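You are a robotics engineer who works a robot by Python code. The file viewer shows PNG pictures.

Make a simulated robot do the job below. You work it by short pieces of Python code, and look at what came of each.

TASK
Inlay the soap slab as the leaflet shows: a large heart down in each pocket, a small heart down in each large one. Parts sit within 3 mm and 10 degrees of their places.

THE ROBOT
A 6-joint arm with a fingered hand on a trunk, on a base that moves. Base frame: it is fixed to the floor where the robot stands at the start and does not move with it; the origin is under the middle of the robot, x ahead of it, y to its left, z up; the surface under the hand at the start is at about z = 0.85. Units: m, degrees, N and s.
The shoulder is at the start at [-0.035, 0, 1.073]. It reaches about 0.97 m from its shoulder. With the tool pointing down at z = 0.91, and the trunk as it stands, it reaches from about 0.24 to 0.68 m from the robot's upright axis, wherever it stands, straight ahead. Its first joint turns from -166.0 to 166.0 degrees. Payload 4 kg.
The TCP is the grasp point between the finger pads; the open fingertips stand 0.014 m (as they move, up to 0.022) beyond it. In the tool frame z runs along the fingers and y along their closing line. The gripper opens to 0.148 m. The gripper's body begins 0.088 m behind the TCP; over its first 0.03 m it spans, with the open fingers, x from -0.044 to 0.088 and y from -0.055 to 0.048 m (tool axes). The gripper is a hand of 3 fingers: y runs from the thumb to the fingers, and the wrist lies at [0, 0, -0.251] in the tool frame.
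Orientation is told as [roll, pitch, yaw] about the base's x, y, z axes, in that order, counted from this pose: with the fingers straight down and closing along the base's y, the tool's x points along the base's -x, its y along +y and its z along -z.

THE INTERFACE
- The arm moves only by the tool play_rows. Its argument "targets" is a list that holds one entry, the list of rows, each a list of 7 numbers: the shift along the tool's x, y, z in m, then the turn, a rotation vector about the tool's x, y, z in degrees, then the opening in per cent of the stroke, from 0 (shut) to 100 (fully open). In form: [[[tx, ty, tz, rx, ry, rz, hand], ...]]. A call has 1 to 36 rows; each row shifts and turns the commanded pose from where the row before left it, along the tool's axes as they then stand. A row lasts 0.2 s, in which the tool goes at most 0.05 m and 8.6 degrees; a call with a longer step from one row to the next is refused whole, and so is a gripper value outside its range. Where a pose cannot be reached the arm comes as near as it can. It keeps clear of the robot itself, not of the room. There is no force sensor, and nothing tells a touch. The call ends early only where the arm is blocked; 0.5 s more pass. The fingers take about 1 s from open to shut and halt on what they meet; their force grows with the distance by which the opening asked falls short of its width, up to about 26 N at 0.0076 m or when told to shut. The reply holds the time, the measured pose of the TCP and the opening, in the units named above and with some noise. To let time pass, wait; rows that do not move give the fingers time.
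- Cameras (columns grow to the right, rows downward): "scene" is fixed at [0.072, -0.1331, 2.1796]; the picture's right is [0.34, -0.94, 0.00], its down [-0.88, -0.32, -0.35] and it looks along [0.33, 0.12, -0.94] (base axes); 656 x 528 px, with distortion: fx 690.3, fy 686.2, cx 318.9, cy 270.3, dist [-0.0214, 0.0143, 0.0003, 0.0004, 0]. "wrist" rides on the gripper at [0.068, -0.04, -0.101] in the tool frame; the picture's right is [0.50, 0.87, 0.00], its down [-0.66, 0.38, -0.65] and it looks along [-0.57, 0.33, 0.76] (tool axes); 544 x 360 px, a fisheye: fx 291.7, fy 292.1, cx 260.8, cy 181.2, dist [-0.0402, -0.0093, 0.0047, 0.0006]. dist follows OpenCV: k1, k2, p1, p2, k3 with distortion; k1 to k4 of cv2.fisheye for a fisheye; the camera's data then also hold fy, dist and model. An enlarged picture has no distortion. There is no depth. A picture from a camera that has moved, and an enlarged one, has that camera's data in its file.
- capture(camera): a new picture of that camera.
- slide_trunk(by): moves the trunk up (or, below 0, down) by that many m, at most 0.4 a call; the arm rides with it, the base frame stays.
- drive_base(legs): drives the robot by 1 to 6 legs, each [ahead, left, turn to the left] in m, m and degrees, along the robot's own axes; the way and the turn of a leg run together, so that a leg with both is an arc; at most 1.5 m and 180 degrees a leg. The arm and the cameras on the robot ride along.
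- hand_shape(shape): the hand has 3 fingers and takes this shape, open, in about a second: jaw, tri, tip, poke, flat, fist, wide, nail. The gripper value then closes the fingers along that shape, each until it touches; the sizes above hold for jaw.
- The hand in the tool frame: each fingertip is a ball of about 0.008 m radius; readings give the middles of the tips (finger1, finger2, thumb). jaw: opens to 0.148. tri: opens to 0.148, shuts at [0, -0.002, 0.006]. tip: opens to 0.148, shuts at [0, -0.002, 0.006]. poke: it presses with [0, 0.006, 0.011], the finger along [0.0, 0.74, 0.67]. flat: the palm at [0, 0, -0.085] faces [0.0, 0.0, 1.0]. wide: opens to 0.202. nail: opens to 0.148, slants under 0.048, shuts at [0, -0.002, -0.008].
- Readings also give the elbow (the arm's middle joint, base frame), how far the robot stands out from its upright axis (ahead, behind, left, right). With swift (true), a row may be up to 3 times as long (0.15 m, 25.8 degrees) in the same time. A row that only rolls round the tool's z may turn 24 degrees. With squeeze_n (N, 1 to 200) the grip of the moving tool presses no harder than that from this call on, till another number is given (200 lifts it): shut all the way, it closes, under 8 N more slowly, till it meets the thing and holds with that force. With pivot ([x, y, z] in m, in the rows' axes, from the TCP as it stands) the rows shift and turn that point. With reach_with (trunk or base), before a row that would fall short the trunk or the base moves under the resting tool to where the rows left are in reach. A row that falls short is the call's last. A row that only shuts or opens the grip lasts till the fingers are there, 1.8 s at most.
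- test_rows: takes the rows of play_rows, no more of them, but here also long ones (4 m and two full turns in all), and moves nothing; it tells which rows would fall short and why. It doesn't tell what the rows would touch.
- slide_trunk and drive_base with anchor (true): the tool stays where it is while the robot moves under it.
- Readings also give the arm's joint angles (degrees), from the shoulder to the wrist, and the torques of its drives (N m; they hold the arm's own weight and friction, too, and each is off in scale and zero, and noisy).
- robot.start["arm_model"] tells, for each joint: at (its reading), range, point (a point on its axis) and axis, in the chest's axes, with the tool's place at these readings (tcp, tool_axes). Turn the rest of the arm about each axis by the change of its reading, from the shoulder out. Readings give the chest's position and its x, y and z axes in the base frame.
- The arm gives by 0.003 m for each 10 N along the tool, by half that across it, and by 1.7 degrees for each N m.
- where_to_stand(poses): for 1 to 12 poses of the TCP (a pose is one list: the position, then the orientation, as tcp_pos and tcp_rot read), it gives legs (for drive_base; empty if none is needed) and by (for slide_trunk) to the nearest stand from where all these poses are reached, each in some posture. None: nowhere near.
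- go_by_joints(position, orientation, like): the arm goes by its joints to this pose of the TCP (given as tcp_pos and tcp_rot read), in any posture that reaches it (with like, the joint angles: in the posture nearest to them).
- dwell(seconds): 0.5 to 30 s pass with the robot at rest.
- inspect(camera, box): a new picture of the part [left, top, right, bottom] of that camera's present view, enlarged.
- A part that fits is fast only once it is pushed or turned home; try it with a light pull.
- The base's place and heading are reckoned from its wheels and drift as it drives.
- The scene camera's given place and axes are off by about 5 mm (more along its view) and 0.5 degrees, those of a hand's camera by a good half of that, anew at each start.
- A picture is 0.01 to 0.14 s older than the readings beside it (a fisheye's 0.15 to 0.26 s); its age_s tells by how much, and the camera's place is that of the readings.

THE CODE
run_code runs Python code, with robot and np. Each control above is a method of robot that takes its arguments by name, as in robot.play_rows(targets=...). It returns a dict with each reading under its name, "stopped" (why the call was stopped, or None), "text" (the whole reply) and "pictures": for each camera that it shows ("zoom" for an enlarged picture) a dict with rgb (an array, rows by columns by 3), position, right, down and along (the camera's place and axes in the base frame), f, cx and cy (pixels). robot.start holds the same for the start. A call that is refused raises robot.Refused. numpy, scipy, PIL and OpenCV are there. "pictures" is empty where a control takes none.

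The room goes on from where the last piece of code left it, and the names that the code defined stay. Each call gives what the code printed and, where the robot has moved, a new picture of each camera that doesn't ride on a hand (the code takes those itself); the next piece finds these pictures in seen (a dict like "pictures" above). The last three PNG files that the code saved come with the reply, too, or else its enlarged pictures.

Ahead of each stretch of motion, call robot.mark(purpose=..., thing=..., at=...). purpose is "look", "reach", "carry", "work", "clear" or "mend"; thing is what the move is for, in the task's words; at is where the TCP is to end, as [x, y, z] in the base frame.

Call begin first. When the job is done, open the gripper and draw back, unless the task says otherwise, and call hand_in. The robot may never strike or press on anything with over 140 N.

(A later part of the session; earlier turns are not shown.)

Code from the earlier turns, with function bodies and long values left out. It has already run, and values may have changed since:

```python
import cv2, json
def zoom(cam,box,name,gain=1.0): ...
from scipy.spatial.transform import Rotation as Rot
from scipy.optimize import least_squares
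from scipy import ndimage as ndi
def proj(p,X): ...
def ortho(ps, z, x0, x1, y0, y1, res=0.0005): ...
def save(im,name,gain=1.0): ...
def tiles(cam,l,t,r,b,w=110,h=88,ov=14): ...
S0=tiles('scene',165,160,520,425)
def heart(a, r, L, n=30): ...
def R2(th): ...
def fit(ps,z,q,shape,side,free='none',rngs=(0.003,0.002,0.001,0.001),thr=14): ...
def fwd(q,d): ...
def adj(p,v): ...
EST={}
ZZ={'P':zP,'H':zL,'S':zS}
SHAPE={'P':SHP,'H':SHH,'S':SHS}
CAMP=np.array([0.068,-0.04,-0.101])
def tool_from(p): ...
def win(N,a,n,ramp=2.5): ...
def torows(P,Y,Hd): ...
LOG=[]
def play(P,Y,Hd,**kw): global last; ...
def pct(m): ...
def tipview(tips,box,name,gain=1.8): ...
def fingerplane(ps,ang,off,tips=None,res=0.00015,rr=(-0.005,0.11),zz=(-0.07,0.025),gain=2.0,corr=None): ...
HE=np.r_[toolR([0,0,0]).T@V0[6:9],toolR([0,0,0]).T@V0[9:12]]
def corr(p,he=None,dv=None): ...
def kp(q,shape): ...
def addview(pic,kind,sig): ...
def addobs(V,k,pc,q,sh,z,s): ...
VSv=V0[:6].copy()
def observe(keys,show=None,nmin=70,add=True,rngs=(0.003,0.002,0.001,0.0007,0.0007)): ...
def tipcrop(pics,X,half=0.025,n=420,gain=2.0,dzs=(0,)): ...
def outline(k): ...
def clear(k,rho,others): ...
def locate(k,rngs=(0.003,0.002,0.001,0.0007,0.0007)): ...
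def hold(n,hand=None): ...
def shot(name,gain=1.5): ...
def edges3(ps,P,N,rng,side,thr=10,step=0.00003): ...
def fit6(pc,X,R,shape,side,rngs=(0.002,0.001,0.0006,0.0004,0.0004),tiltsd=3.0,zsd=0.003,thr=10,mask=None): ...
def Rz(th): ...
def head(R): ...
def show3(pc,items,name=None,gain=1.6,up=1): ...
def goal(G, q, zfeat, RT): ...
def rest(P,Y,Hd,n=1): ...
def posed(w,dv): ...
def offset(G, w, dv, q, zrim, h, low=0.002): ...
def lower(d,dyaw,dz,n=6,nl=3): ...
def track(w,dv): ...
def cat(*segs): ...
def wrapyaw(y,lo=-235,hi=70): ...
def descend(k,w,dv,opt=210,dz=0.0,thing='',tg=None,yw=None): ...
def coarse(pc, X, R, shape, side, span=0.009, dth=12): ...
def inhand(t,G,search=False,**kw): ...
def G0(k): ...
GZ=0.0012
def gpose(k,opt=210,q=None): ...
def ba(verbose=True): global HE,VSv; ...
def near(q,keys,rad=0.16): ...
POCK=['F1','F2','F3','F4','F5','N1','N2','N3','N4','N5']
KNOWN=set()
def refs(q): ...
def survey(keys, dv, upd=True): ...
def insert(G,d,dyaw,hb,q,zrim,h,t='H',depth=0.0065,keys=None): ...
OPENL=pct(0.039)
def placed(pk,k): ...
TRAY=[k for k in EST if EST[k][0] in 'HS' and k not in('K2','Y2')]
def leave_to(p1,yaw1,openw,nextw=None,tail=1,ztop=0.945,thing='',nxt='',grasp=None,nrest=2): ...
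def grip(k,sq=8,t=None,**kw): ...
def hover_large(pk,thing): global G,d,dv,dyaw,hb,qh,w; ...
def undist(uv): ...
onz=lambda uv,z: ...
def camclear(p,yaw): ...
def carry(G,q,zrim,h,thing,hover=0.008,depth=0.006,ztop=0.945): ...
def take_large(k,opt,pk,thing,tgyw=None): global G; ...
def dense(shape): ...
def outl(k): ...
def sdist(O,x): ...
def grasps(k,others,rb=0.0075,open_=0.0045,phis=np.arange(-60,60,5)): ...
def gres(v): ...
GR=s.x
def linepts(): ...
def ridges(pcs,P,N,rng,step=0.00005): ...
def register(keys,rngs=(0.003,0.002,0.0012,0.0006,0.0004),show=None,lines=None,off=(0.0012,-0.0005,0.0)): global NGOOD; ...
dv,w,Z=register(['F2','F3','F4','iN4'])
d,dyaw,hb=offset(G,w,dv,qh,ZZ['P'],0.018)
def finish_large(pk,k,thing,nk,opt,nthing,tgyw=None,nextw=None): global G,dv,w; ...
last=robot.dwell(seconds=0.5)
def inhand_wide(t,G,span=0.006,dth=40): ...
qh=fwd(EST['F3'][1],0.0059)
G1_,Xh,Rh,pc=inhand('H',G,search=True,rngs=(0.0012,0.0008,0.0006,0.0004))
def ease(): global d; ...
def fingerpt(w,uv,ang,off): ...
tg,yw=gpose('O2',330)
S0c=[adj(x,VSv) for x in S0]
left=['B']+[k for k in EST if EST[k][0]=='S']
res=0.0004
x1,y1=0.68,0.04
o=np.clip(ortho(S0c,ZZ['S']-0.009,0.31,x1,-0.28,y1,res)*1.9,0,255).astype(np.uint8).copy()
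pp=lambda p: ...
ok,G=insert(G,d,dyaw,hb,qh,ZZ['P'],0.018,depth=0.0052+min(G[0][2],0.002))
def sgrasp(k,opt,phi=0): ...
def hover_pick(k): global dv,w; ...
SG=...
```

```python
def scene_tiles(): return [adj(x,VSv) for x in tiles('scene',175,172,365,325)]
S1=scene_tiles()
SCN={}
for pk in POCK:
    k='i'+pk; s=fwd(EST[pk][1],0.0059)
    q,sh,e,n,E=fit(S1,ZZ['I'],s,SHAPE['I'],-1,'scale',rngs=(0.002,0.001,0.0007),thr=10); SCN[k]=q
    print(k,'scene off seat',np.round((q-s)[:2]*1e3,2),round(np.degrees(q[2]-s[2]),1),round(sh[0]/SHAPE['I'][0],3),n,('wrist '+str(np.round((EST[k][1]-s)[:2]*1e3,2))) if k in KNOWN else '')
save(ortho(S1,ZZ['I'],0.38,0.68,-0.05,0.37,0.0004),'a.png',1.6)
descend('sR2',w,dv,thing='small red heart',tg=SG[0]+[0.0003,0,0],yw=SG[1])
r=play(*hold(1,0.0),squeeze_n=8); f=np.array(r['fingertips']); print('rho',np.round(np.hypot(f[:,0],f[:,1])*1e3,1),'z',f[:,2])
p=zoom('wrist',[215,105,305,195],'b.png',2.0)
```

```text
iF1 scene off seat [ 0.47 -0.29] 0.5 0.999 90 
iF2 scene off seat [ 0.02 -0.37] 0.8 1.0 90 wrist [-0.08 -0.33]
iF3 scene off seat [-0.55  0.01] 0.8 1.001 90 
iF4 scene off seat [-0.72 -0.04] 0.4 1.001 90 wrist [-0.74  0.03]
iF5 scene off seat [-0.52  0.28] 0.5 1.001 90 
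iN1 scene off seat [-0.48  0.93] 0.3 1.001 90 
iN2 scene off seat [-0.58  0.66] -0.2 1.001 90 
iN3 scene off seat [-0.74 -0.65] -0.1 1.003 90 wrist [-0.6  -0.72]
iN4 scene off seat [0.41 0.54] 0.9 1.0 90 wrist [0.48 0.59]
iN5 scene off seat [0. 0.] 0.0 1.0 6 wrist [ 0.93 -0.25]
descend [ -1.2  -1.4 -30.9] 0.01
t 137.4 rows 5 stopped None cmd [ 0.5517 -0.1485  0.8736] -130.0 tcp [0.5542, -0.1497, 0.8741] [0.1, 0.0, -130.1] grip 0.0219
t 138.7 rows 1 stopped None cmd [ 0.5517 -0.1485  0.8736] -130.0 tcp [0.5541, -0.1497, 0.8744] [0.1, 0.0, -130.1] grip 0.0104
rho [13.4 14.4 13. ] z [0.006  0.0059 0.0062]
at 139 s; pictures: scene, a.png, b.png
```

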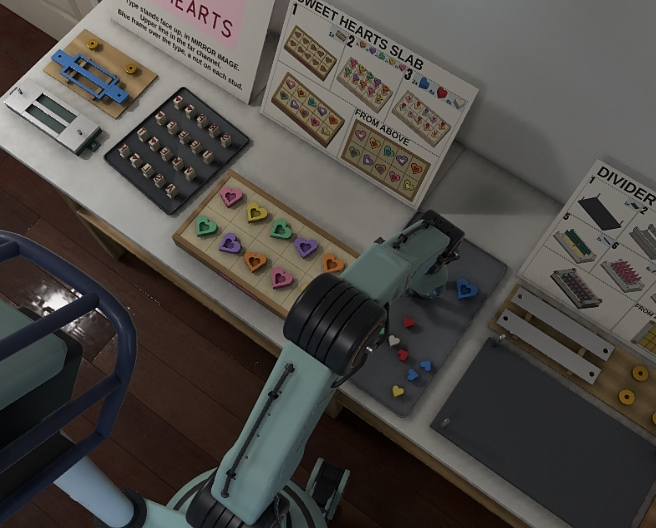

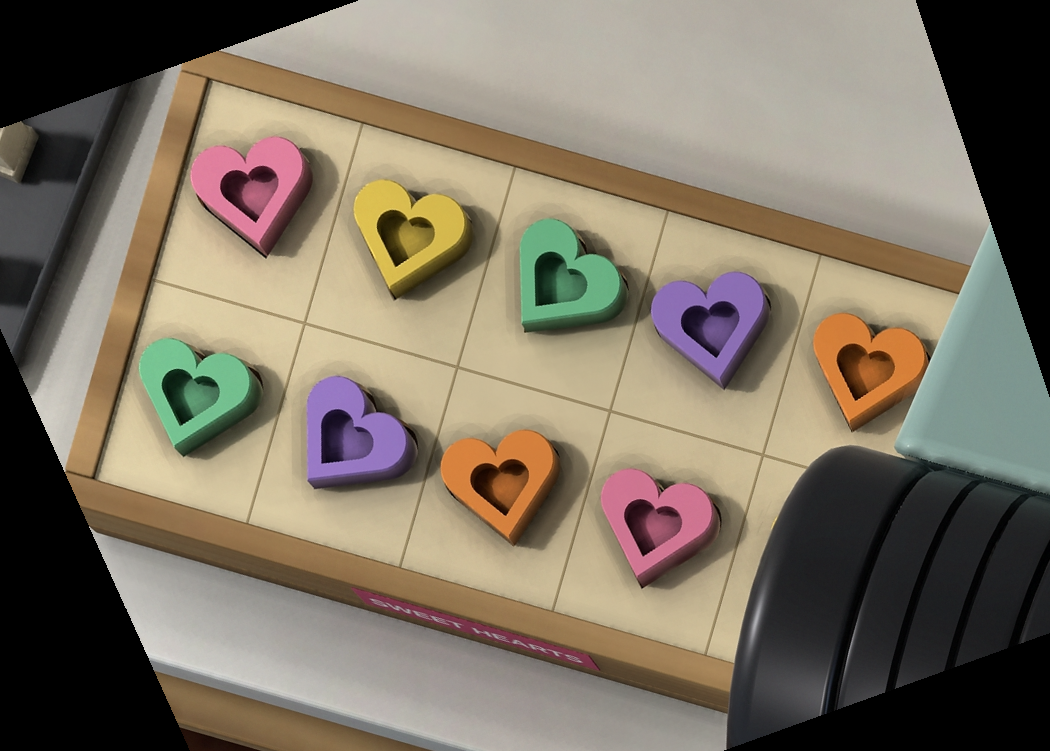

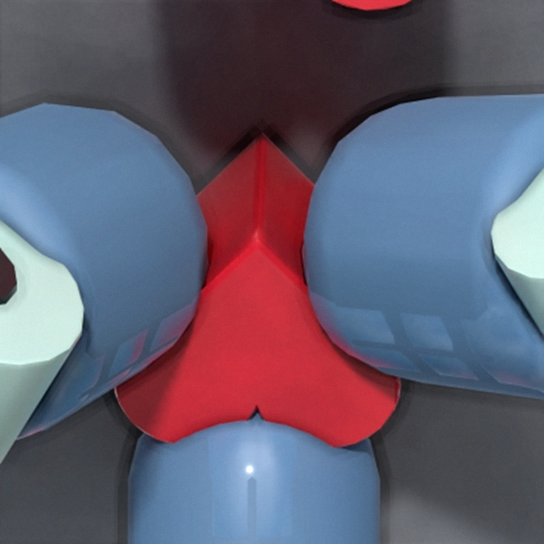

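```python
for k,q in SCN.items():
    if k not in KNOWN: EST[k]=('I',q); KNOWN.add(k)
SO=np.array([0.00528,0.00565,0.01447]); HS_=0.015; CH=0.0004
def smodel(X,R,o,shape=None,h=None):
    shape=SO if shape is None else shape; h=HS_ if h is None else h
    P,N=heart(*shape,n=60); P3=np.c_[P,np.zeros(len(P))]; N3=np.c_[N,np.zeros(len(P))]
    v=(o-X)@R-P3; v/=np.linalg.norm(v,axis=1,keepdims=True); fc=(v*N3).sum(1)
    far=fc<-0.03; nr=fc>0.08
    M=np.vstack([P3[far]-[0,0,CH],P3[nr]-[0,0,h-CH],P3[nr]-[0,0,CH/2]-N3[nr]*CH/2]); NN=np.vstack([N3[far],N3[nr],N3[nr]])
    kind=np.r_[np.zeros(far.sum()),np.ones(nr.sum()),2*np.ones(nr.sum())].astype(int); idx=np.r_[np.where(far)[0],np.where(nr)[0],np.where(nr)[0]]
    return M,NN,kind,idx
def fingermask(pc,Xw,tips):
    if tips is None: return np.zeros(len(Xw),bool)
    pT,RT=tool_from(pc['raw']); m=np.zeros(len(Xw),bool); o=pc['position']; D=Xw-o; D/=np.linalg.norm(D,axis=1,keepdims=True)
    for i,t in enumerate(np.array(tips)):
        e=np.r_[t[:2]/np.linalg.norm(t[:2]),0]
        for out,up,r in(((0.0035,0.003,0.0105),(0.010,0.012,0.0105)) if i!=1 else ((0.001,0.005,0.0085),)):
            c=RT@(t+out*e-[0,0,up])+pT-o; m|=np.linalg.norm(c-(D@c)[:,None]*D,axis=1)<r
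    return m
def fitS(pc,X,R,tips=None,rngs=(0.0015,0.001,0.0006,0.0004,0.0004),tiltsd=3.0,zsd=0.002,freeshape=False):
    X=np.array(X,float); R=np.array(R); o=pc['position']; z0=X[2]; shape=SO.copy(); h=HS_
    if 'imf' not in pc: pc['imf']=cv2.GaussianBlur(np.asarray(pc['rgb']).astype(np.float32),(0,0),0.7)
    if 'gr' not in pc:
        im=cv2.GaussianBlur(np.sqrt(np.asarray(pc['rgb']).astype(np.float32))*16,(0,0),1.3); pc['gr']=(np.gradient(im,axis=1),np.gradient(im,axis=0))
    gx,gy=pc['gr']; H,W=gx.shape[:2]; ppm=pc['f']/((X-o)@pc['along'])
    for rng in rngs:
        M,NN,kind,idx=smodel(X,R,o,shape,h); Xw=M@R.T+X; T=np.cross([0,0,1.],NN)@R.T
        u=proj(pc,Xw); t=proj(pc,Xw+1e-4*T)-u; t/=np.linalg.norm(t,axis=1,keepdims=True); n=np.stack([t[:,1],-t[:,0]],1)
        s=np.arange(-rng*ppm,rng*ppm+0.1,0.5); U=u[:,None,:]+s[None,:,None]*n[:,None,:]
        mc=lambda a:np.stack([ndi.map_coordinates(a[...,c],[U[...,1],U[...,0]],order=1,mode='constant') for c in range(3)],-1)
        GX,GY=mc(gx),mc(gy); gn=np.linalg.norm(GX*n[:,None,0,None]+GY*n[:,None,1,None],axis=-1); gt=np.linalg.norm(GX*t[:,None,0,None]+GY*t[:,None,1,None],axis=-1)
        sc=np.where(gt<0.35*gn,gn,0)*np.exp(-0.5*(s/(rng*ppm*0.9))**2); j=sc.argmax(1); i=np.arange(len(j))
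        good=(sc[i,j]>np.where(kind==2,1.2,2.0))&(j>0)&(j<len(s)-1)&~fingermask(pc,Xw,tips)
        jj=j.clip(1,len(s)-2); a,b,c=gn[i,jj-1],gn[i,jj],gn[i,jj+1]; good&=(b>=a-0.3)&(b>=c-0.3); sub=np.clip(0.5*(a-c)/(a-2*b+c-1e-9),-1,1)
        E=u+(s[jj]+0.5*sub)[:,None]*n; wgt=np.where(kind==2,0.3,1.0); fs=max(0.05,rng*150)
        def res(v):
            Rn=Rot.from_rotvec(v[3:6]*1e-2).as_matrix()@R; Xn=X+v[:3]*1e-3; Mm=M
            if freeshape:
                P,_=heart(*(shape+v[6:9]*1e-3),n=60); P0,_=heart(*shape,n=60); Mm=M+np.c_[(P-P0)[idx],-(kind==1)*v[9]*1e-3]
            r=(((proj(pc,Mm@Rn.T+Xn)-E)*n).sum(1)/ppm*1e3*wgt)[good]
            return np.r_[np.sign(r)*fs*np.sqrt(np.log1p((r/fs)**2)),0.15*np.degrees(Rn[:2,2])/tiltsd,0.15*(Xn[2]-z0)/zsd]
        sol=least_squares(res,np.zeros(10 if freeshape else 6)); v=sol.x
        R=Rot.from_rotvec(v[3:6]*1e-2).as_matrix()@R; X=X+v[:3]*1e-3
        if freeshape: shape=shape+v[6:9]*1e-3; h+=v[9]*1e-3
    f=np.abs(sol.fun[:-3]); cnt=[int(((f<0.06)&(kind[good]==c)).sum()) for c in range(3)]
    pc['E']=E[good]; pc['Egood']=f<0.06
    if freeshape: print('shape',np.round(shape*1e3,3),'h',round(h*1e3,2))
    return X,R,float(np.median(f)),cnt
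def showS(pc,X,R,extra=(),gain=1.8,up=1.5):
    im=cv2.resize(np.clip(np.asarray(pc['rgb'])*gain,0,255).astype(np.uint8),None,fx=up,fy=up,interpolation=cv2.INTER_CUBIC)
    M,NN,kind,idx=smodel(X,R,pc['position']); f=lambda u:tuple(int(round(v)) for v in (u+0.5)*up-0.5)
    for u in proj(pc,M[::2]@R.T+X): cv2.circle(im,f(u),1,(0,255,255),-1)
    for u,g in zip(pc.get('E',[]),pc.get('Egood',[])): cv2.circle(im,f(u),1,(0,255,0) if g else (255,255,0),-1)
    for Xe,Re,sh in extra:
        P,_=heart(*sh)
        for u in proj(pc,np.c_[P,np.zeros(len(P))]@Re.T+Xe): cv2.circle(im,f(u),1,(255,255,255),-1)
    return im
def zoomS(box,dv=None):
    p=robot.inspect(camera='wrist',box=box)['pictures']['zoom']; pc=corr(p,dv=dv); pc['raw']=p; return pc
dv,w,Z=register(near(EST['sR2'][1],[j for j in TRAY if j!='sR2'],0.11),lines=False,rngs=(0.002,0.002,0.0012,0.0008,0.0006)); track(w,dv)
ims=[]
for k in('sR1','sW1'):
    q=EST[k][1]; X=np.r_[q[:2],ZZ['S']]; c=proj(corr(w,dv=dv),X+[0,0,-0.006]+0.004*Rz(q[2])[:,0]); hw=48
    pc=zoomS([int(c[0]-hw),int(max(0,c[1]-hw)),int(c[0]+hw),int(c[1]+hw)],dv)
    X2,R_,e,cnt=fitS(pc,X,Rz(q[2]),tiltsd=0.01,zsd=0.00001,freeshape=True); print(k,np.round((X2-X)*1e3,2),np.degrees(head(R_)-q[2]),e,cnt)
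    X2,R_,e,cnt=fitS(pc,X,Rz(q[2])); print(k,np.round((X2-X)*1e3,2),np.degrees(head(R_)-q[2]),np.degrees(R_[:2,2]),e,cnt); ims.append(showS(pc,X2,R_,up=1.2))
def inhandS(G,**kw):
    pc=zoomS([215,105,305,195]); pT,RT=tool_from(pc['raw'])
    X,R,e,cnt=fitS(pc,pT+RT@G[0],RT@G[1],tips=last['fingertips'],**kw); G2=(RT.T@(X-pT),RT.T@R)
    print('inhand',np.round(G2[0]*1e3,2),'head',round(np.degrees(head(R)),2),'tilt',np.round(np.degrees(R[:2,2]),2),'z',round(X[2],4),'err',round(e,3),cnt)
    return G2,X,R,pc
G,Xh,Rh,pc=inhandS(G0('sR2'),rngs=(0.002,0.0015,0.001,0.0006,0.0004,0.0004))
save(np.hstack(ims),'a.png'); save(showS(pc,Xh,Rh,up=2),'b.png')
```

```text
reg dv [-0.34  0.62 -0.57] [-0.15 -0.09  0.01] {'B': (120, 0.03), 'sW1': (99, 0.05), 'sR1': (100, 0.08), 'sR3': (11, 0.28)}
true-cmd [ 3.16  0.52 -0.45] -0.05 rp [0.13 0.11]
Traceback (most recent call last):
  File "code59", line 66, in <module>
    X2,R_,e,cnt=fitS(pc,X,Rz(q[2]),tiltsd=0.01,zsd=0.00001,freeshape=True); print(k,np.round((X2-X)*1e3,2),np.degrees(head(R_)-q[2]),e,cnt)
                ~~~~^^^^^^^^^^^^^^^^^^^^^^^^^^^^^^^^^^^^^^^^^^^^^^^^^^^^^^
  File "code59", line 43, in fitS
    sol=least_squares(res,np.zeros(10 if freeshape else 6)); v=sol.x
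  File "code59", line 40, in res
    P,_=heart(*(shape+v[6:9]*1e-3),n=60); P0,_=heart(*shape,n=60); Mm=M+np.c_[(P-P0)[idx],-(kind==1)*v[9]*1e-3]
                                                                                          ^^^^^^^^^^
TypeError: The numpy boolean negative, the `-` operator, is not supported, use the `~` operator or the logical_not function instead.
at 139 s; pictures: 641_zoom.png, 642_zoom.png, 643_zoom.png
```

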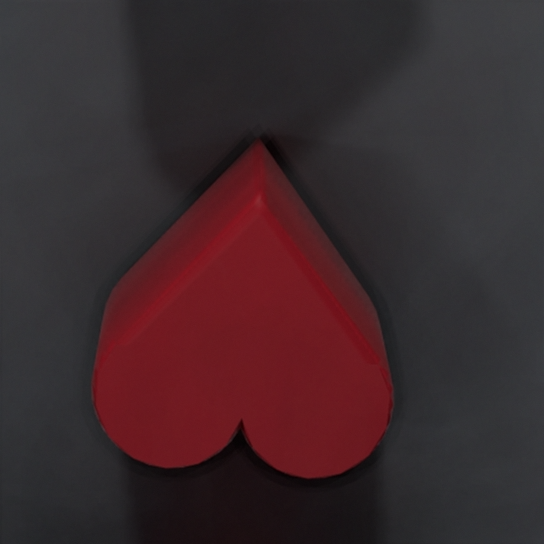

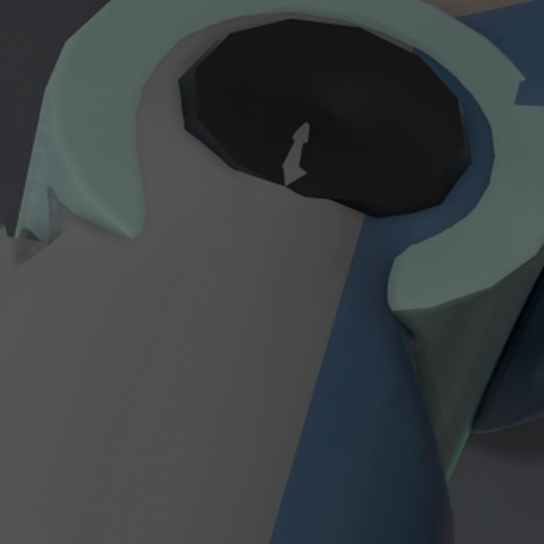

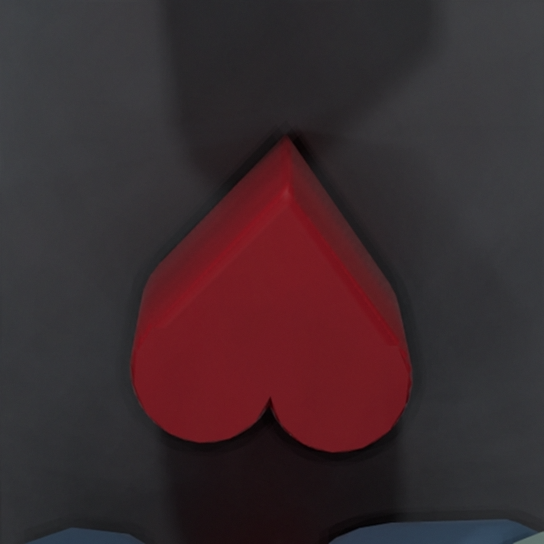

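```python
def fitS(pc,X,R,tips=None,rngs=(0.0015,0.001,0.0006,0.0004,0.0004),tiltsd=3.0,zsd=0.002,freeshape=False):
    X=np.array(X,float); R=np.array(R); o=pc['position']; z0=X[2]; shape=SO.copy(); h=HS_
    if 'gr' not in pc:
        im=cv2.GaussianBlur(np.sqrt(np.asarray(pc['rgb']).astype(np.float32))*16,(0,0),1.3); pc['gr']=(np.gradient(im,axis=1),np.gradient(im,axis=0))
    gx,gy=pc['gr']; ppm=pc['f']/((X-o)@pc['along'])
    for rng in rngs:
        M,NN,kind,idx=smodel(X,R,o,shape,h); Xw=M@R.T+X; T=np.cross([0,0,1.],NN)@R.T
        u=proj(pc,Xw); t=proj(pc,Xw+1e-4*T)-u; t/=np.linalg.norm(t,axis=1,keepdims=True); n=np.stack([t[:,1],-t[:,0]],1)
        s=np.arange(-rng*ppm,rng*ppm+0.1,0.5); U=u[:,None,:]+s[None,:,None]*n[:,None,:]
        mc=lambda a:np.stack([ndi.map_coordinates(a[...,c],[U[...,1],U[...,0]],order=1,mode='constant') for c in range(3)],-1)
        GX,GY=mc(gx),mc(gy); gn=np.linalg.norm(GX*n[:,None,0,None]+GY*n[:,None,1,None],axis=-1); gt=np.linalg.norm(GX*t[:,None,0,None]+GY*t[:,None,1,None],axis=-1)
        sc=np.where(gt<0.35*gn,gn,0)*np.exp(-0.5*(s/(rng*ppm*0.9))**2); j=sc.argmax(1); i=np.arange(len(j))
        good=(sc[i,j]>np.where(kind==2,1.2,2.0))&(j>0)&(j<len(s)-1)&~fingermask(pc,Xw,tips)
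        jj=j.clip(1,len(s)-2); a,b,c=gn[i,jj-1],gn[i,jj],gn[i,jj+1]; good&=(b>=a-0.3)&(b>=c-0.3); sub=np.clip(0.5*(a-c)/(a-2*b+c-1e-9),-1,1)
        E=u+(s[jj]+0.5*sub)[:,None]*n; wgt=np.where(kind==2,0.3,1.0); fs=max(0.05,rng*150)
        def res(v):
            Rn=Rot.from_rotvec(v[3:6]*1e-2).as_matrix()@R; Xn=X+v[:3]*1e-3; Mm=M
            if freeshape:
                P,_=heart(*(shape+v[6:9]*1e-3),n=60); P0,_=heart(*shape,n=60); Mm=M+np.c_[(P-P0)[idx],-1.0*(kind==1)*v[9]*1e-3]
            r=(((proj(pc,Mm@Rn.T+Xn)-E)*n).sum(1)/ppm*1e3*wgt)[good]
            return np.r_[np.sign(r)*fs*np.sqrt(np.log1p((r/fs)**2)),0.15*np.degrees(Rn[:2,2])/tiltsd,0.15*(Xn[2]-z0)/zsd]
        sol=least_squares(res,np.zeros(10 if freeshape else 6)); v=sol.x
        R=Rot.from_rotvec(v[3:6]*1e-2).as_matrix()@R; X=X+v[:3]*1e-3
        if freeshape: shape=shape+v[6:9]*1e-3; h+=v[9]*1e-3
    f=np.abs(sol.fun[:-3]); cnt=[int(((f<0.06)&(kind[good]==c)).sum()) for c in range(3)]
    pc['E']=E[good]; pc['Egood']=f<0.06
    if freeshape: print('shape',np.round(shape*1e3,3),'h',round(h*1e3,2))
    return X,R,float(np.median(f)),cnt
ims=[]
for k in('sR1','sW1'):
    q=EST[k][1]; X=np.r_[q[:2],ZZ['S']]; c=proj(corr(w,dv=dv),X+[0,0,-0.006]+0.004*Rz(q[2])[:,0]); hw=48
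    pc=zoomS([int(c[0]-hw),int(max(0,c[1]-hw)),int(c[0]+hw),int(c[1]+hw)],dv)
    X2,R_,e,cnt=fitS(pc,X,Rz(q[2]),tiltsd=0.01,zsd=0.00001,freeshape=True); print(k,np.round((X2-X)*1e3,2),np.degrees(head(R_)-q[2]),e,cnt)
    X2,R_,e,cnt=fitS(pc,X,Rz(q[2])); print(k,np.round((X2-X)*1e3,2),np.degrees(head(R_)-q[2]),np.degrees(R_[:2,2]),e,cnt); ims.append(showS(pc,X2,R_,up=1.2))
def inhandS(G,**kw):
    pc=zoomS([215,105,305,195]); pT,RT=tool_from(pc['raw'])
    X,R,e,cnt=fitS(pc,pT+RT@G[0],RT@G[1],tips=last['fingertips'],**kw); G2=(RT.T@(X-pT),RT.T@R)
    print('inhand',np.round(G2[0]*1e3,2),'head',round(np.degrees(head(R)),2),'tilt',np.round(np.degrees(R[:2,2]),2),'z',round(X[2],4),'err',round(e,3),cnt)
    return G2,X,R,pc
G,Xh,Rh,pc=inhandS(G0('sR2'),rngs=(0.002,0.0015,0.001,0.0006,0.0004,0.0004))
hmin=min(i.shape[0] for i in ims); save(np.hstack([i[:hmin] for i in ims]),'a.png'); save(showS(pc,Xh,Rh,up=2),'b.png')
```

```text
shape [ 5.233  5.674 14.433] h 13.2
sR1 [-0.02  0.   -0.  ] -0.47744551258256346 0.019772191939868344 [96, 71, 60]
sR1 [-0.07 -0.21 -0.54] -0.29192830347165544 [-0.00225852  1.84101431] 0.017457709673045343 [100, 67, 63]
shape [ 5.273  5.587 14.37 ] h 14.39
sW1 [ 0.06 -0.09 -0.  ] -0.059209002493375074 0.018172832179854482 [102, 53, 50]
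sW1 [ 0.52 -0.36 -1.03] -0.1698049405898156 [-0.64295037  0.56617875] 0.017726672481749462 [100, 51, 49]
inhand [-3.82  3.12  1.93] head 79.35 tilt [-0.83 -0.17] z 0.8717 err 0.012 [36, 28, 24]
at 139 s; pictures: a.png, b.png
```

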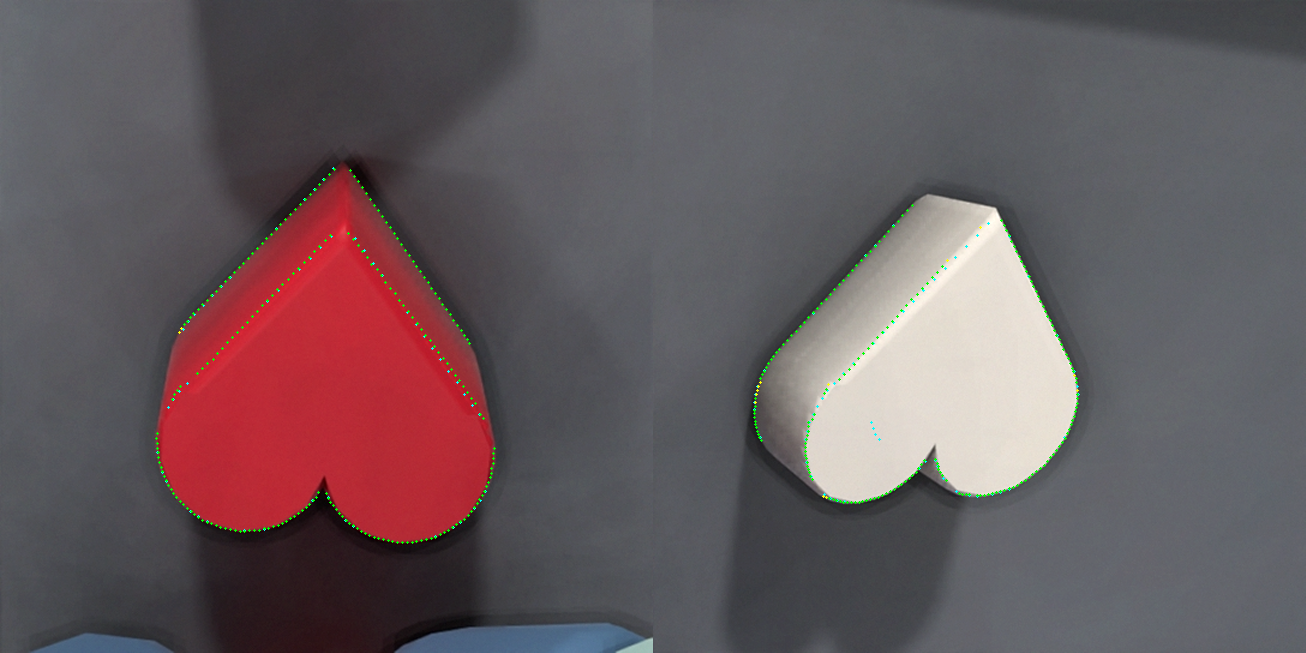

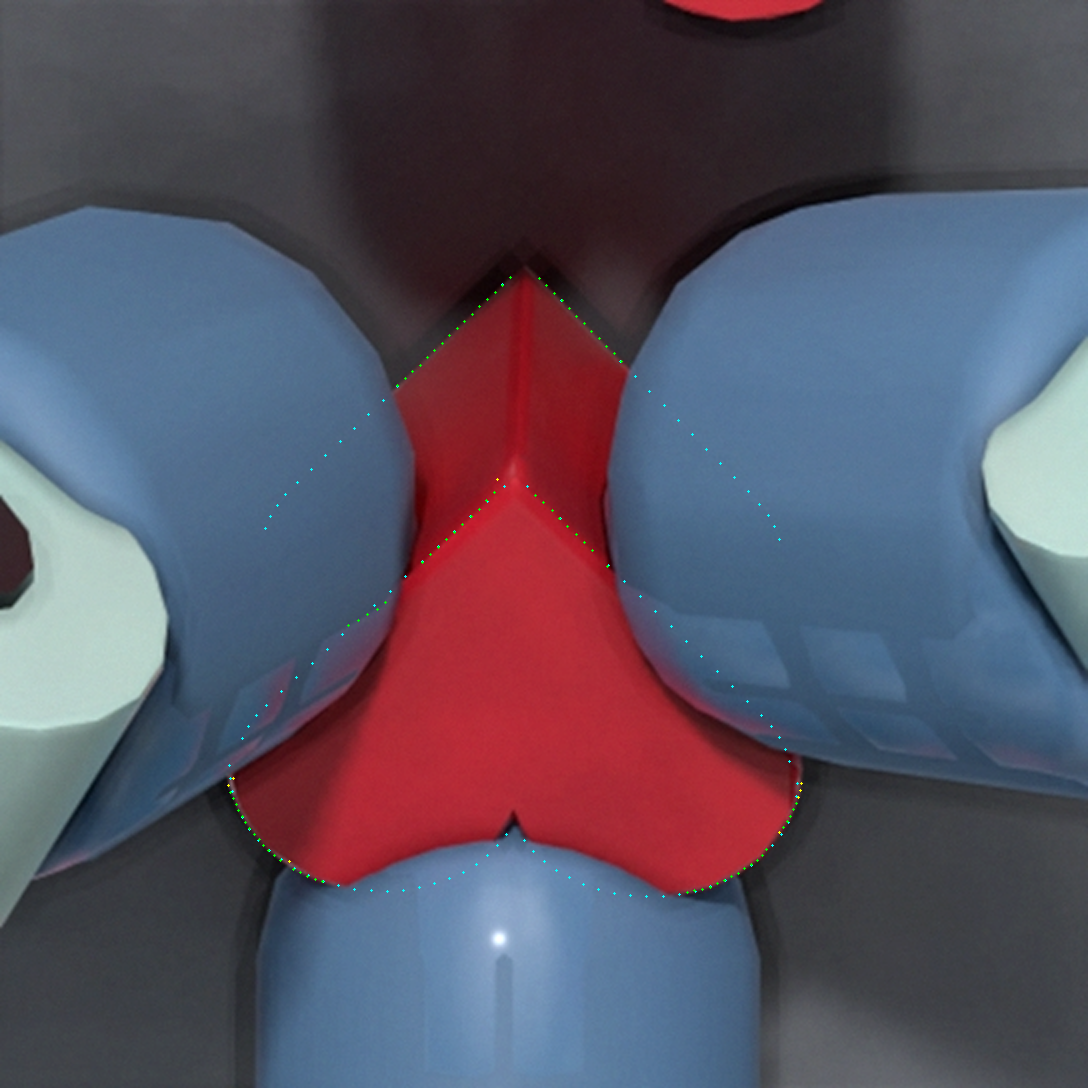

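```python
HS_=0.0147
G,Xh,Rh,pc=inhandS(G)
FILLED={}
def refsS(q): return near(q,[k for k in sorted(KNOWN) if k[1:] not in FILLED],0.14)
def viewS(name,dv,G,k):
    pc=zoomS([205,85,315,195],dv); pT,RT=posed(pc['raw'],dv); q=EST[k][1]
    save(showS(pc,pT+RT@G[0],RT@G[1],extra=[(np.r_[q[:2],ZZ['I']],Rz(q[2]),SHAPE['I'])],up=1.5,gain=1.6),name)
def hover_small(pk,thing):
    global G,qh,d,dyaw,hb,dv,w
    qh=EST['i'+pk][1]
    carry(G,qh,ZZ['I'],0.015,thing,hover=0.008,depth=0.004,ztop=0.948)
    G,Xh,Rh,pc=inhandS(G); dv,w,Z=register(refsS(qh)); track(w,dv)
    d,dyaw,hb=offset(G,w,dv,qh,ZZ['I'],0.015)
    viewS('a.png',dv,G,'i'+pk)
OFF=np.array([0.0013,0.0,0.0])
hover_small('F2','small red heart'); shot('b.png')
```

```text
inhand [-3.56  2.96  1.58] head 79.3 tilt [-0.97 -0.67] z 0.8721 err 0.015 [40, 28, 24]
t 143.1 rows 20 stopped None cmd [0.5823 0.2083 0.9308] -44.7 tcp [0.5822, 0.2064, 0.9303] [0.1, 0.2, -44.7] grip 0.0112
inhand [-4.52  3.58  2.47] head 165.7 tilt [ 1.21 -1.44] z 0.9293 err 0.02 [44, 25, 32]
reg dv [ 1.18  0.14 -1.44] [ 0.06 -0.03  0.03] {'iF1': (59, 0.02), 'iF2': (28, 0.02), 'iF3': (96, 0.03), 'iF4': (120, 0.03), 'lines': (75, 0.04)}
true-cmd [ 0.49 -0.85 -0.46] -0.05 rp [0.09 0.31]
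offset [-0.02  0.77] turn -1.03 bottom over rim 6.64 tilt [ 1.2 -1.5]
at 143 s; pictures: scene, a.png, b.png
```

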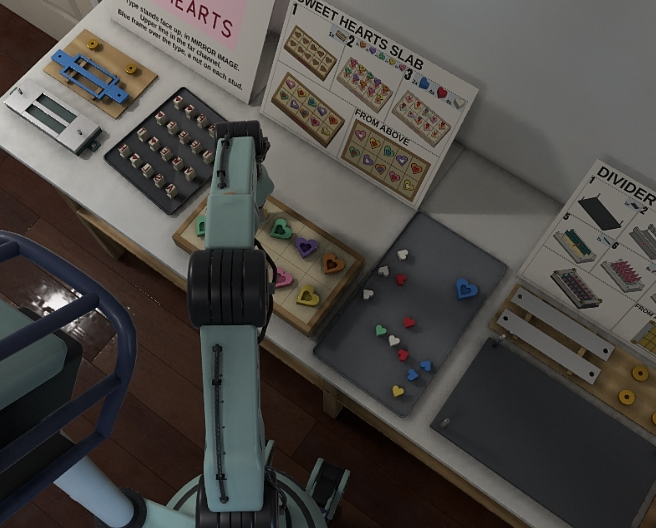

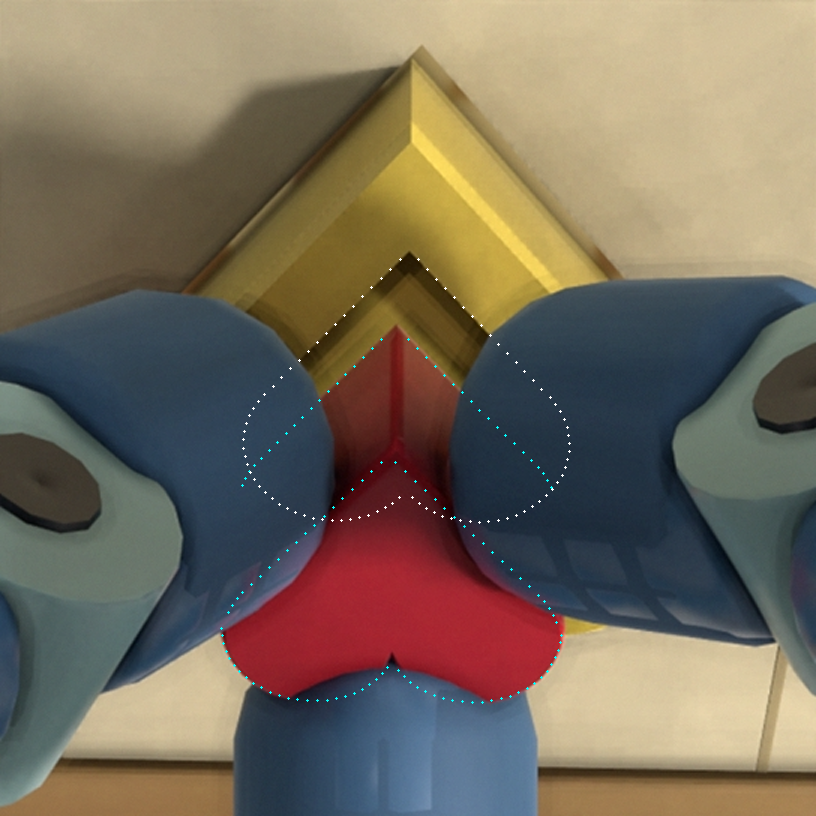

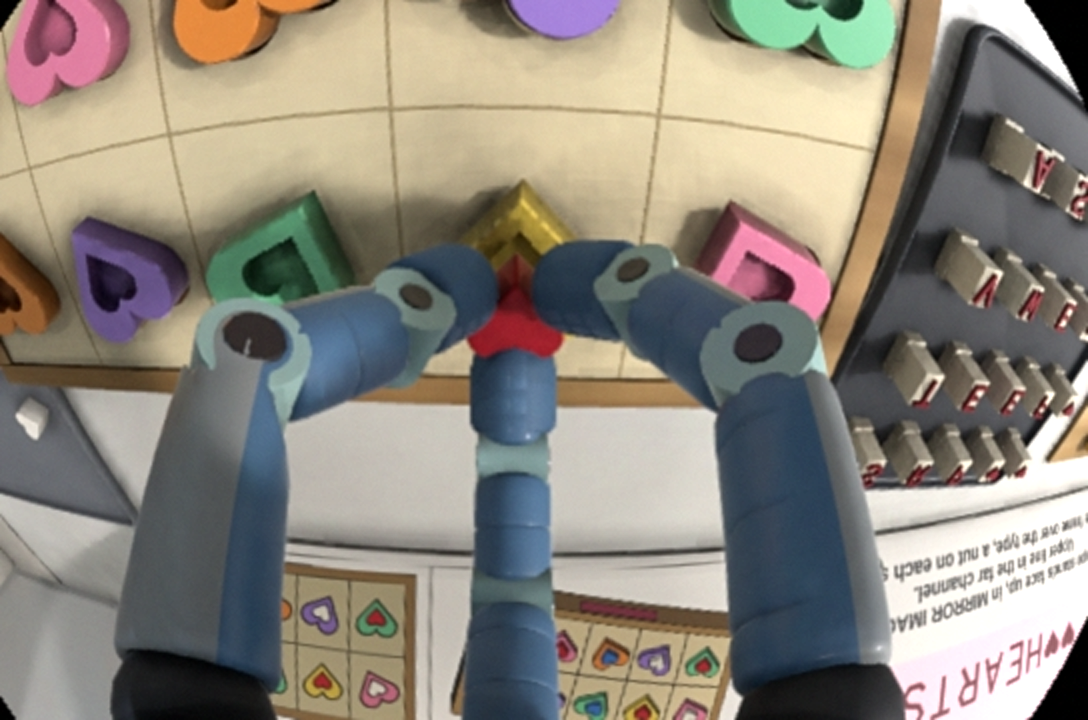

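```python
ims=[]
for z0 in(0.0008,0.0025):
    o=CAMP+HE[:3]; X0=o+(G[0]-o)*(z0-o[2])/(G[0][2]-o[2])
    G_,Xh,Rh,pc=inhandS((X0,G[1]),rngs=(0.001,0.0006,0.0004,0.0004)); offset(G_,w,dv,qh,ZZ['I'],0.015)
save(showS(pc,Xh,Rh,up=2.2,gain=2.2),'a.png'); save(cv2.resize(np.asarray(pc['rgb']),None,fx=2,fy=2,interpolation=cv2.INTER_CUBIC),'b.png',2.4); print(last['fingertips'])
```

```text
inhand [-4.5   3.57  2.45] head 165.71 tilt [ 1.11 -1.45] z 0.9293 err 0.02 [42, 25, 32]
offset [-0.02  0.76] turn -1.04 bottom over rim 6.65 tilt [ 1.1 -1.5]
inhand [-4.54  3.6   2.5 ] head 165.64 tilt [ 1.25 -1.37] z 0.9293 err 0.02 [42, 25, 32]
offset [-0.03  0.78] turn -0.96 bottom over rim 6.61 tilt [ 1.2 -1.4]
[[0.0113, 0.0068, 0.0065], [-0.0123, 0.0074, 0.0059], [-0.0002, -0.013, 0.0062]]
at 143 s; pictures: a.png, b.png
```

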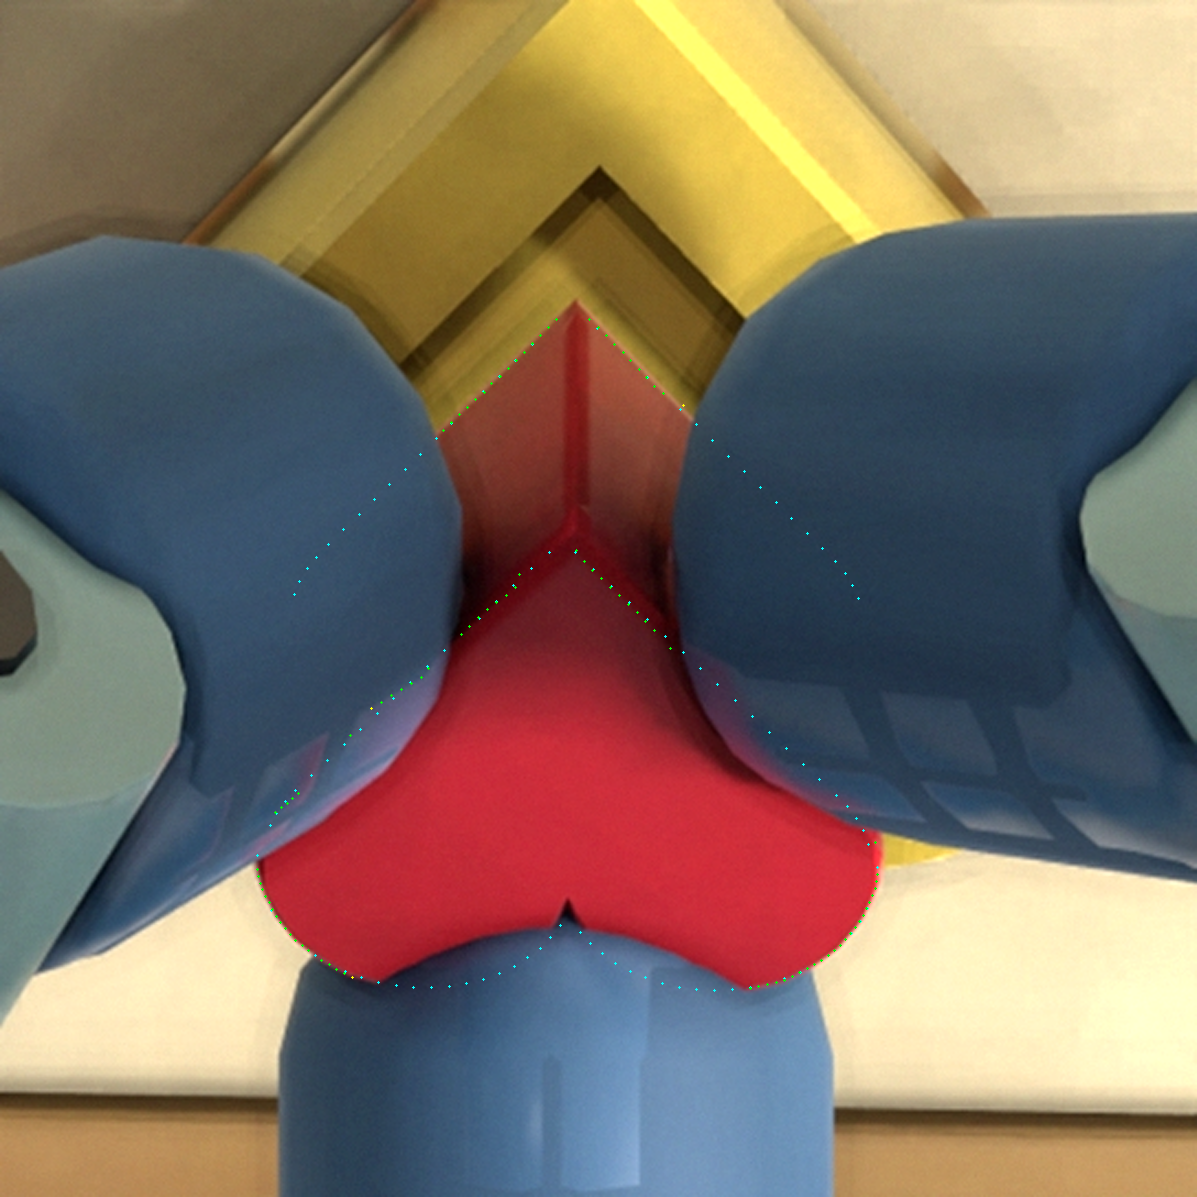

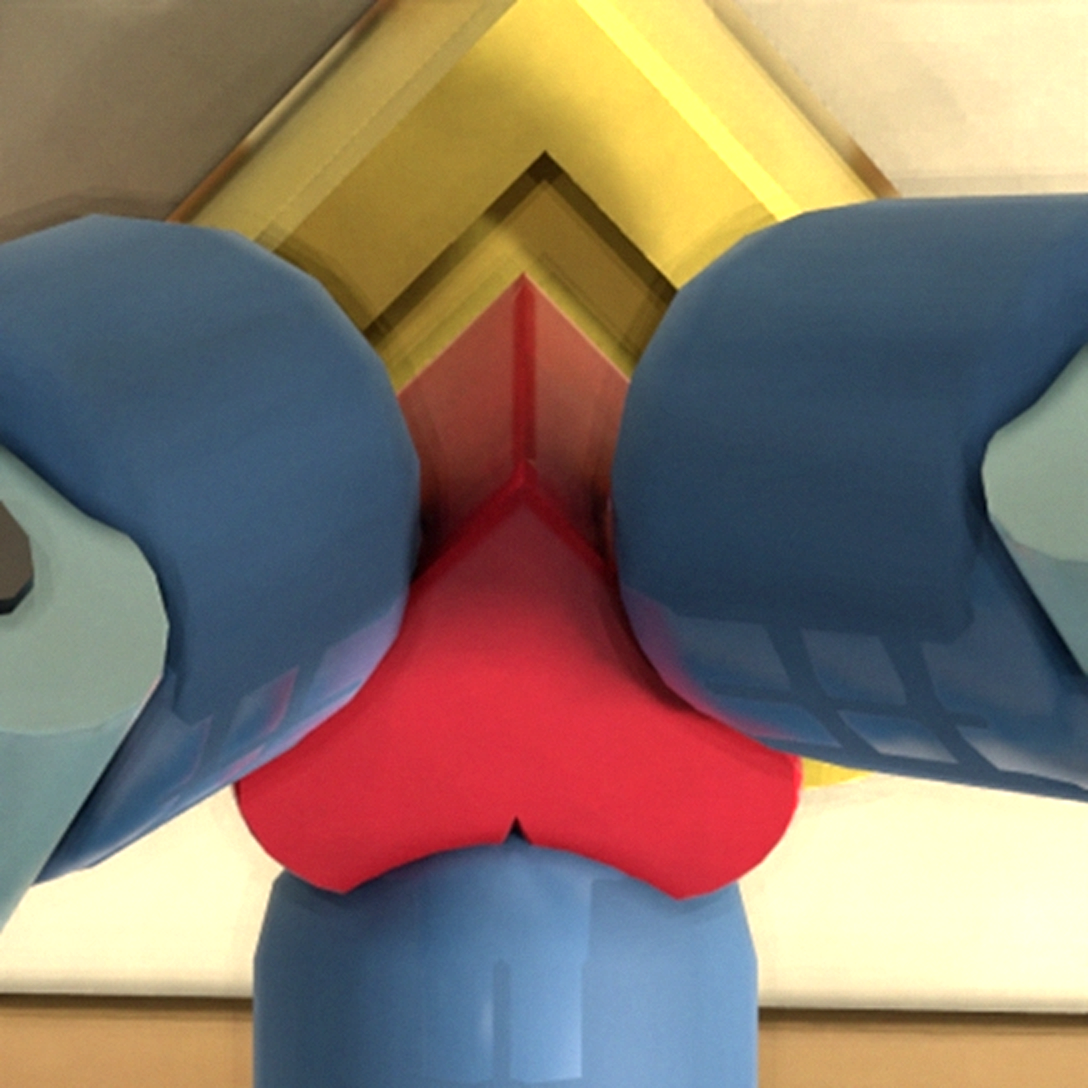

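```python
ZG=0.0019
def inhandZ(G,zg,rngs=(0.0012,0.0008,0.0006,0.0004,0.0004)):
    G1,Xh,Rh,pc=inhandS(G,rngs=rngs); z=0.6*zg+0.4*G1[0][2] if abs(G1[0][2]-zg)<0.0015 else G1[0][2]
    o=CAMP+HE[:3]; X0=o+(G1[0]-o)*(z-o[2])/(G1[0][2]-o[2])
    return inhandS((X0,G1[1]),rngs=(0.0005,0.0004),zsd=0.000005)
G,Xh,Rh,pc=inhandZ(G,ZG); d,dyaw,hb=offset(G,w,dv,qh,ZZ['I'],0.015); ease()
def insertS(pk,depth=None):
    global G,dv,w
    depth=min(0.0028+G[0][2],0.0045) if depth is None else depth
    play(*rest(*lower(d,dyaw,hb+depth,n=5,nl=3),n=1))
    G2,Xh,Rh,pc=inhandZ(G,ZG); dv,w,Z=register(refsS(qh)); track(w,dv)
    d2,dy2,hb2=offset(G2,w,dv,qh,ZZ['I'],0.015)
    slip=np.linalg.norm(G2[0]-G[0]); tl=np.degrees(np.arccos(np.clip(G2[1][:,2]@G[1][:,2],-1,1)))
    ok=slip<0.001 and tl<2.5 and hb2<-0.0018
    print('slip',round(slip*1e3,2),'tilt change',round(tl,2),'OK' if ok else 'CHECK'); G=G2; viewS('a.png',dv,G,'i'+pk); return ok
ok=insertS('F2')
```

```text
inhand [-4.54  3.59  2.5 ] head 165.73 tilt [ 1.22 -1.46] z 0.9293 err 0.018 [43, 25, 33]
inhand [-4.26  3.42  2.14] head 166.07 tilt [ 0.53 -1.64] z 0.9296 err 0.031 [43, 24, 30]
offset [0.13 0.67] turn -1.4 bottom over rim 6.97 tilt [ 0.5 -1.7]
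shift [-0.49  0.61  0.  ]
t 144.4 rows 6 stopped None cmd [0.5818 0.2089 0.9193] -46.1 tcp [0.5816, 0.2062, 0.9221] [-0.1, -0.2, -45.8] grip 0.0106
inhand [-4.15  3.47  1.43] head 163.55 tilt [ 3.21 -0.51] z 0.9199 err 0.028 [35, 26, 20]
inhand [-4.36  3.59  1.71] head 163.76 tilt [ 3.61 -0.72] z 0.9196 err 0.027 [30, 25, 18]
reg dv [-0.39  0.    0.12] [ 0.07 -0.    0.05] {'iF1': (53, 0.02), 'iF2': (16, 0.07), 'iF3': (54, 0.06), 'iF4': (120, 0.02), 'lines': (72, 0.03)}
true-cmd [ 0.9  -1.17  2.11] 0.32 rp [-0.13 -0.09]
offset [0.71 0.57] turn 0.9 bottom over rim -1.46 tilt [ 3.6 -0.8]
slip 0.47 tilt change 3.29 CHECK
at 144 s; pictures: scene, a.png
```

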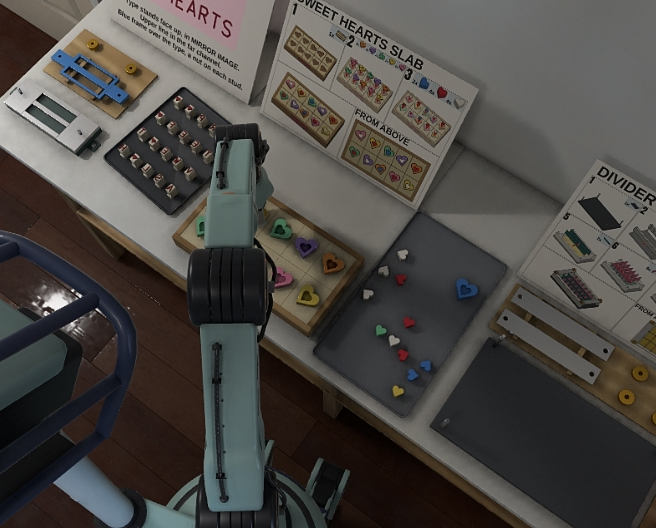

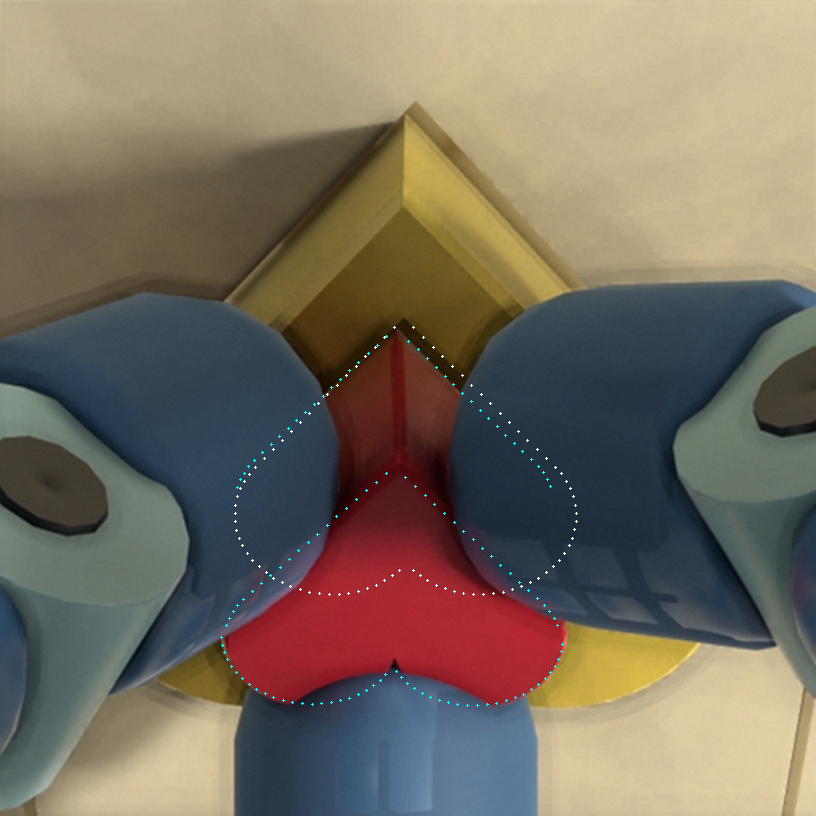

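```python
for c,r in LOG[-45:]:
    if c['p'][1]>0.0: print(np.round(c['p'],4),'dz',round((r['tcp_pos'][2]-c['p'][2])*1e3,1),r['joint torques'],r['grip_width'])
print(last['fingertips'])
pc=zoomS([235,108,285,158]); save(cv2.resize(np.asarray(pc['rgb']),None,fx=2,fy=2,interpolation=cv2.INTER_CUBIC),'b.png',3.2)
```

```text
[0.5044 0.2317 0.9236] dz -0.1 [-2.2, -17.96, -0.5, -8.19, -0.05, 0.02, -0.05] 0.031
[0.5041 0.2327 0.91  ] dz -0.1 [-2.41, -17.73, -0.48, -8.14, -0.03, 0.01, -0.06] 0.0302
[0.5041 0.2327 0.91  ] dz 0.1 [-2.14, -17.53, -0.52, -8.2, -0.03, 0.03, -0.04] 0.0389
[0.522  0.2932 0.9243] dz 2.9 [-2.72, -19.44, -0.44, -8.75, -0.06, 0.03, -0.05] 0.0292
[0.5222 0.2948 0.9074] dz 1.2 [-3.05, -17.67, -0.44, -7.83, -0.04, 0.2, 0.0] 0.0291
[0.5222 0.2948 0.9074] dz 1.2 [-2.77, -18.44, -0.49, -7.56, 0.0, -0.09, -0.11] 0.038
[0.6026 0.2702 0.9234] dz 1.1 [-2.54, -21.94, -0.5, -9.48, -0.06, 0.05, -0.06] 0.0253
[0.6019 0.2698 0.9092] dz 0.0 [-2.54, -21.63, -0.53, -9.63, -0.05, 0.1, -0.08] 0.0252
[0.6019 0.2698 0.9092] dz 0.2 [-2.57, -21.67, -0.6, -9.14, -0.07, 0.04, -0.06] 0.0376
[0.5848 0.2079 0.9226] dz -0.9 [-2.02, -20.55, -0.5, -8.61, -0.05, -0.02, -0.1] 0.0273
[0.5845 0.2077 0.9099] dz 0.9 [-2.3, -20.46, -0.51, -8.5, -0.06, -0.01, -0.03] 0.0273
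[0.5845 0.2077 0.9099] dz 1.1 [-2.12, -20.08, -0.56, -8.84, -0.07, 0.05, -0.05] 0.0387
[0.5663 0.1465 0.9229] dz -0.1 [-1.83, -18.39, -0.39, -9.23, -0.08, -0.06, -0.06] 0.0339
[0.5648 0.1451 0.9095] dz 0.2 [-1.69, -19.08, -0.65, -8.28, -0.03, -0.05, -0.05] 0.0339
[0.5648 0.1451 0.9095] dz 0.6 [-1.75, -18.61, -0.44, -8.48, -0.05, 0.0, -0.05] 0.042
[0.5493 0.0861 0.9235] dz 0.2 [-1.34, -17.51, -0.46, -8.08, -0.05, -0.08, -0.02] 0.0293
[0.5489 0.0859 0.9087] dz 0.5 [-1.27, -17.71, -0.48, -8.14, -0.08, 0.08, -0.04] 0.0291
[0.5489 0.0859 0.9087] dz 0.7 [-1.23, -17.49, -0.57, -8.05, -0.05, 0.03, -0.06] 0.037
[0.5318 0.0235 0.9243] dz 1.3 [-0.79, -16.91, -0.52, -7.92, -0.02, -0.01, -0.08] 0.0285
[0.5315 0.0229 0.9081] dz 0.5 [-1.5, -16.54, -0.49, -7.2, -0.06, 0.11, -0.01] 0.0285
[0.5315 0.0229 0.9081] dz 0.6 [-0.7, -16.13, -0.61, -7.87, -0.08, -0.01, -0.05] 0.0374
[0.5823 0.2083 0.9308] dz -0.5 [-2.11, -20.12, -0.5, -9.09, -0.06, 0.06, -0.08] 0.0112
[0.5818 0.2089 0.9193] dz 2.8 [-2.19, -17.18, -0.57, -6.73, -0.11, -0.04, -0.01] 0.0106
[[0.0113, 0.0068, 0.0065], [-0.0123, 0.0074, 0.0059], [-0.0002, -0.0114, 0.0068]]
at 144 s; pictures: b.png
```

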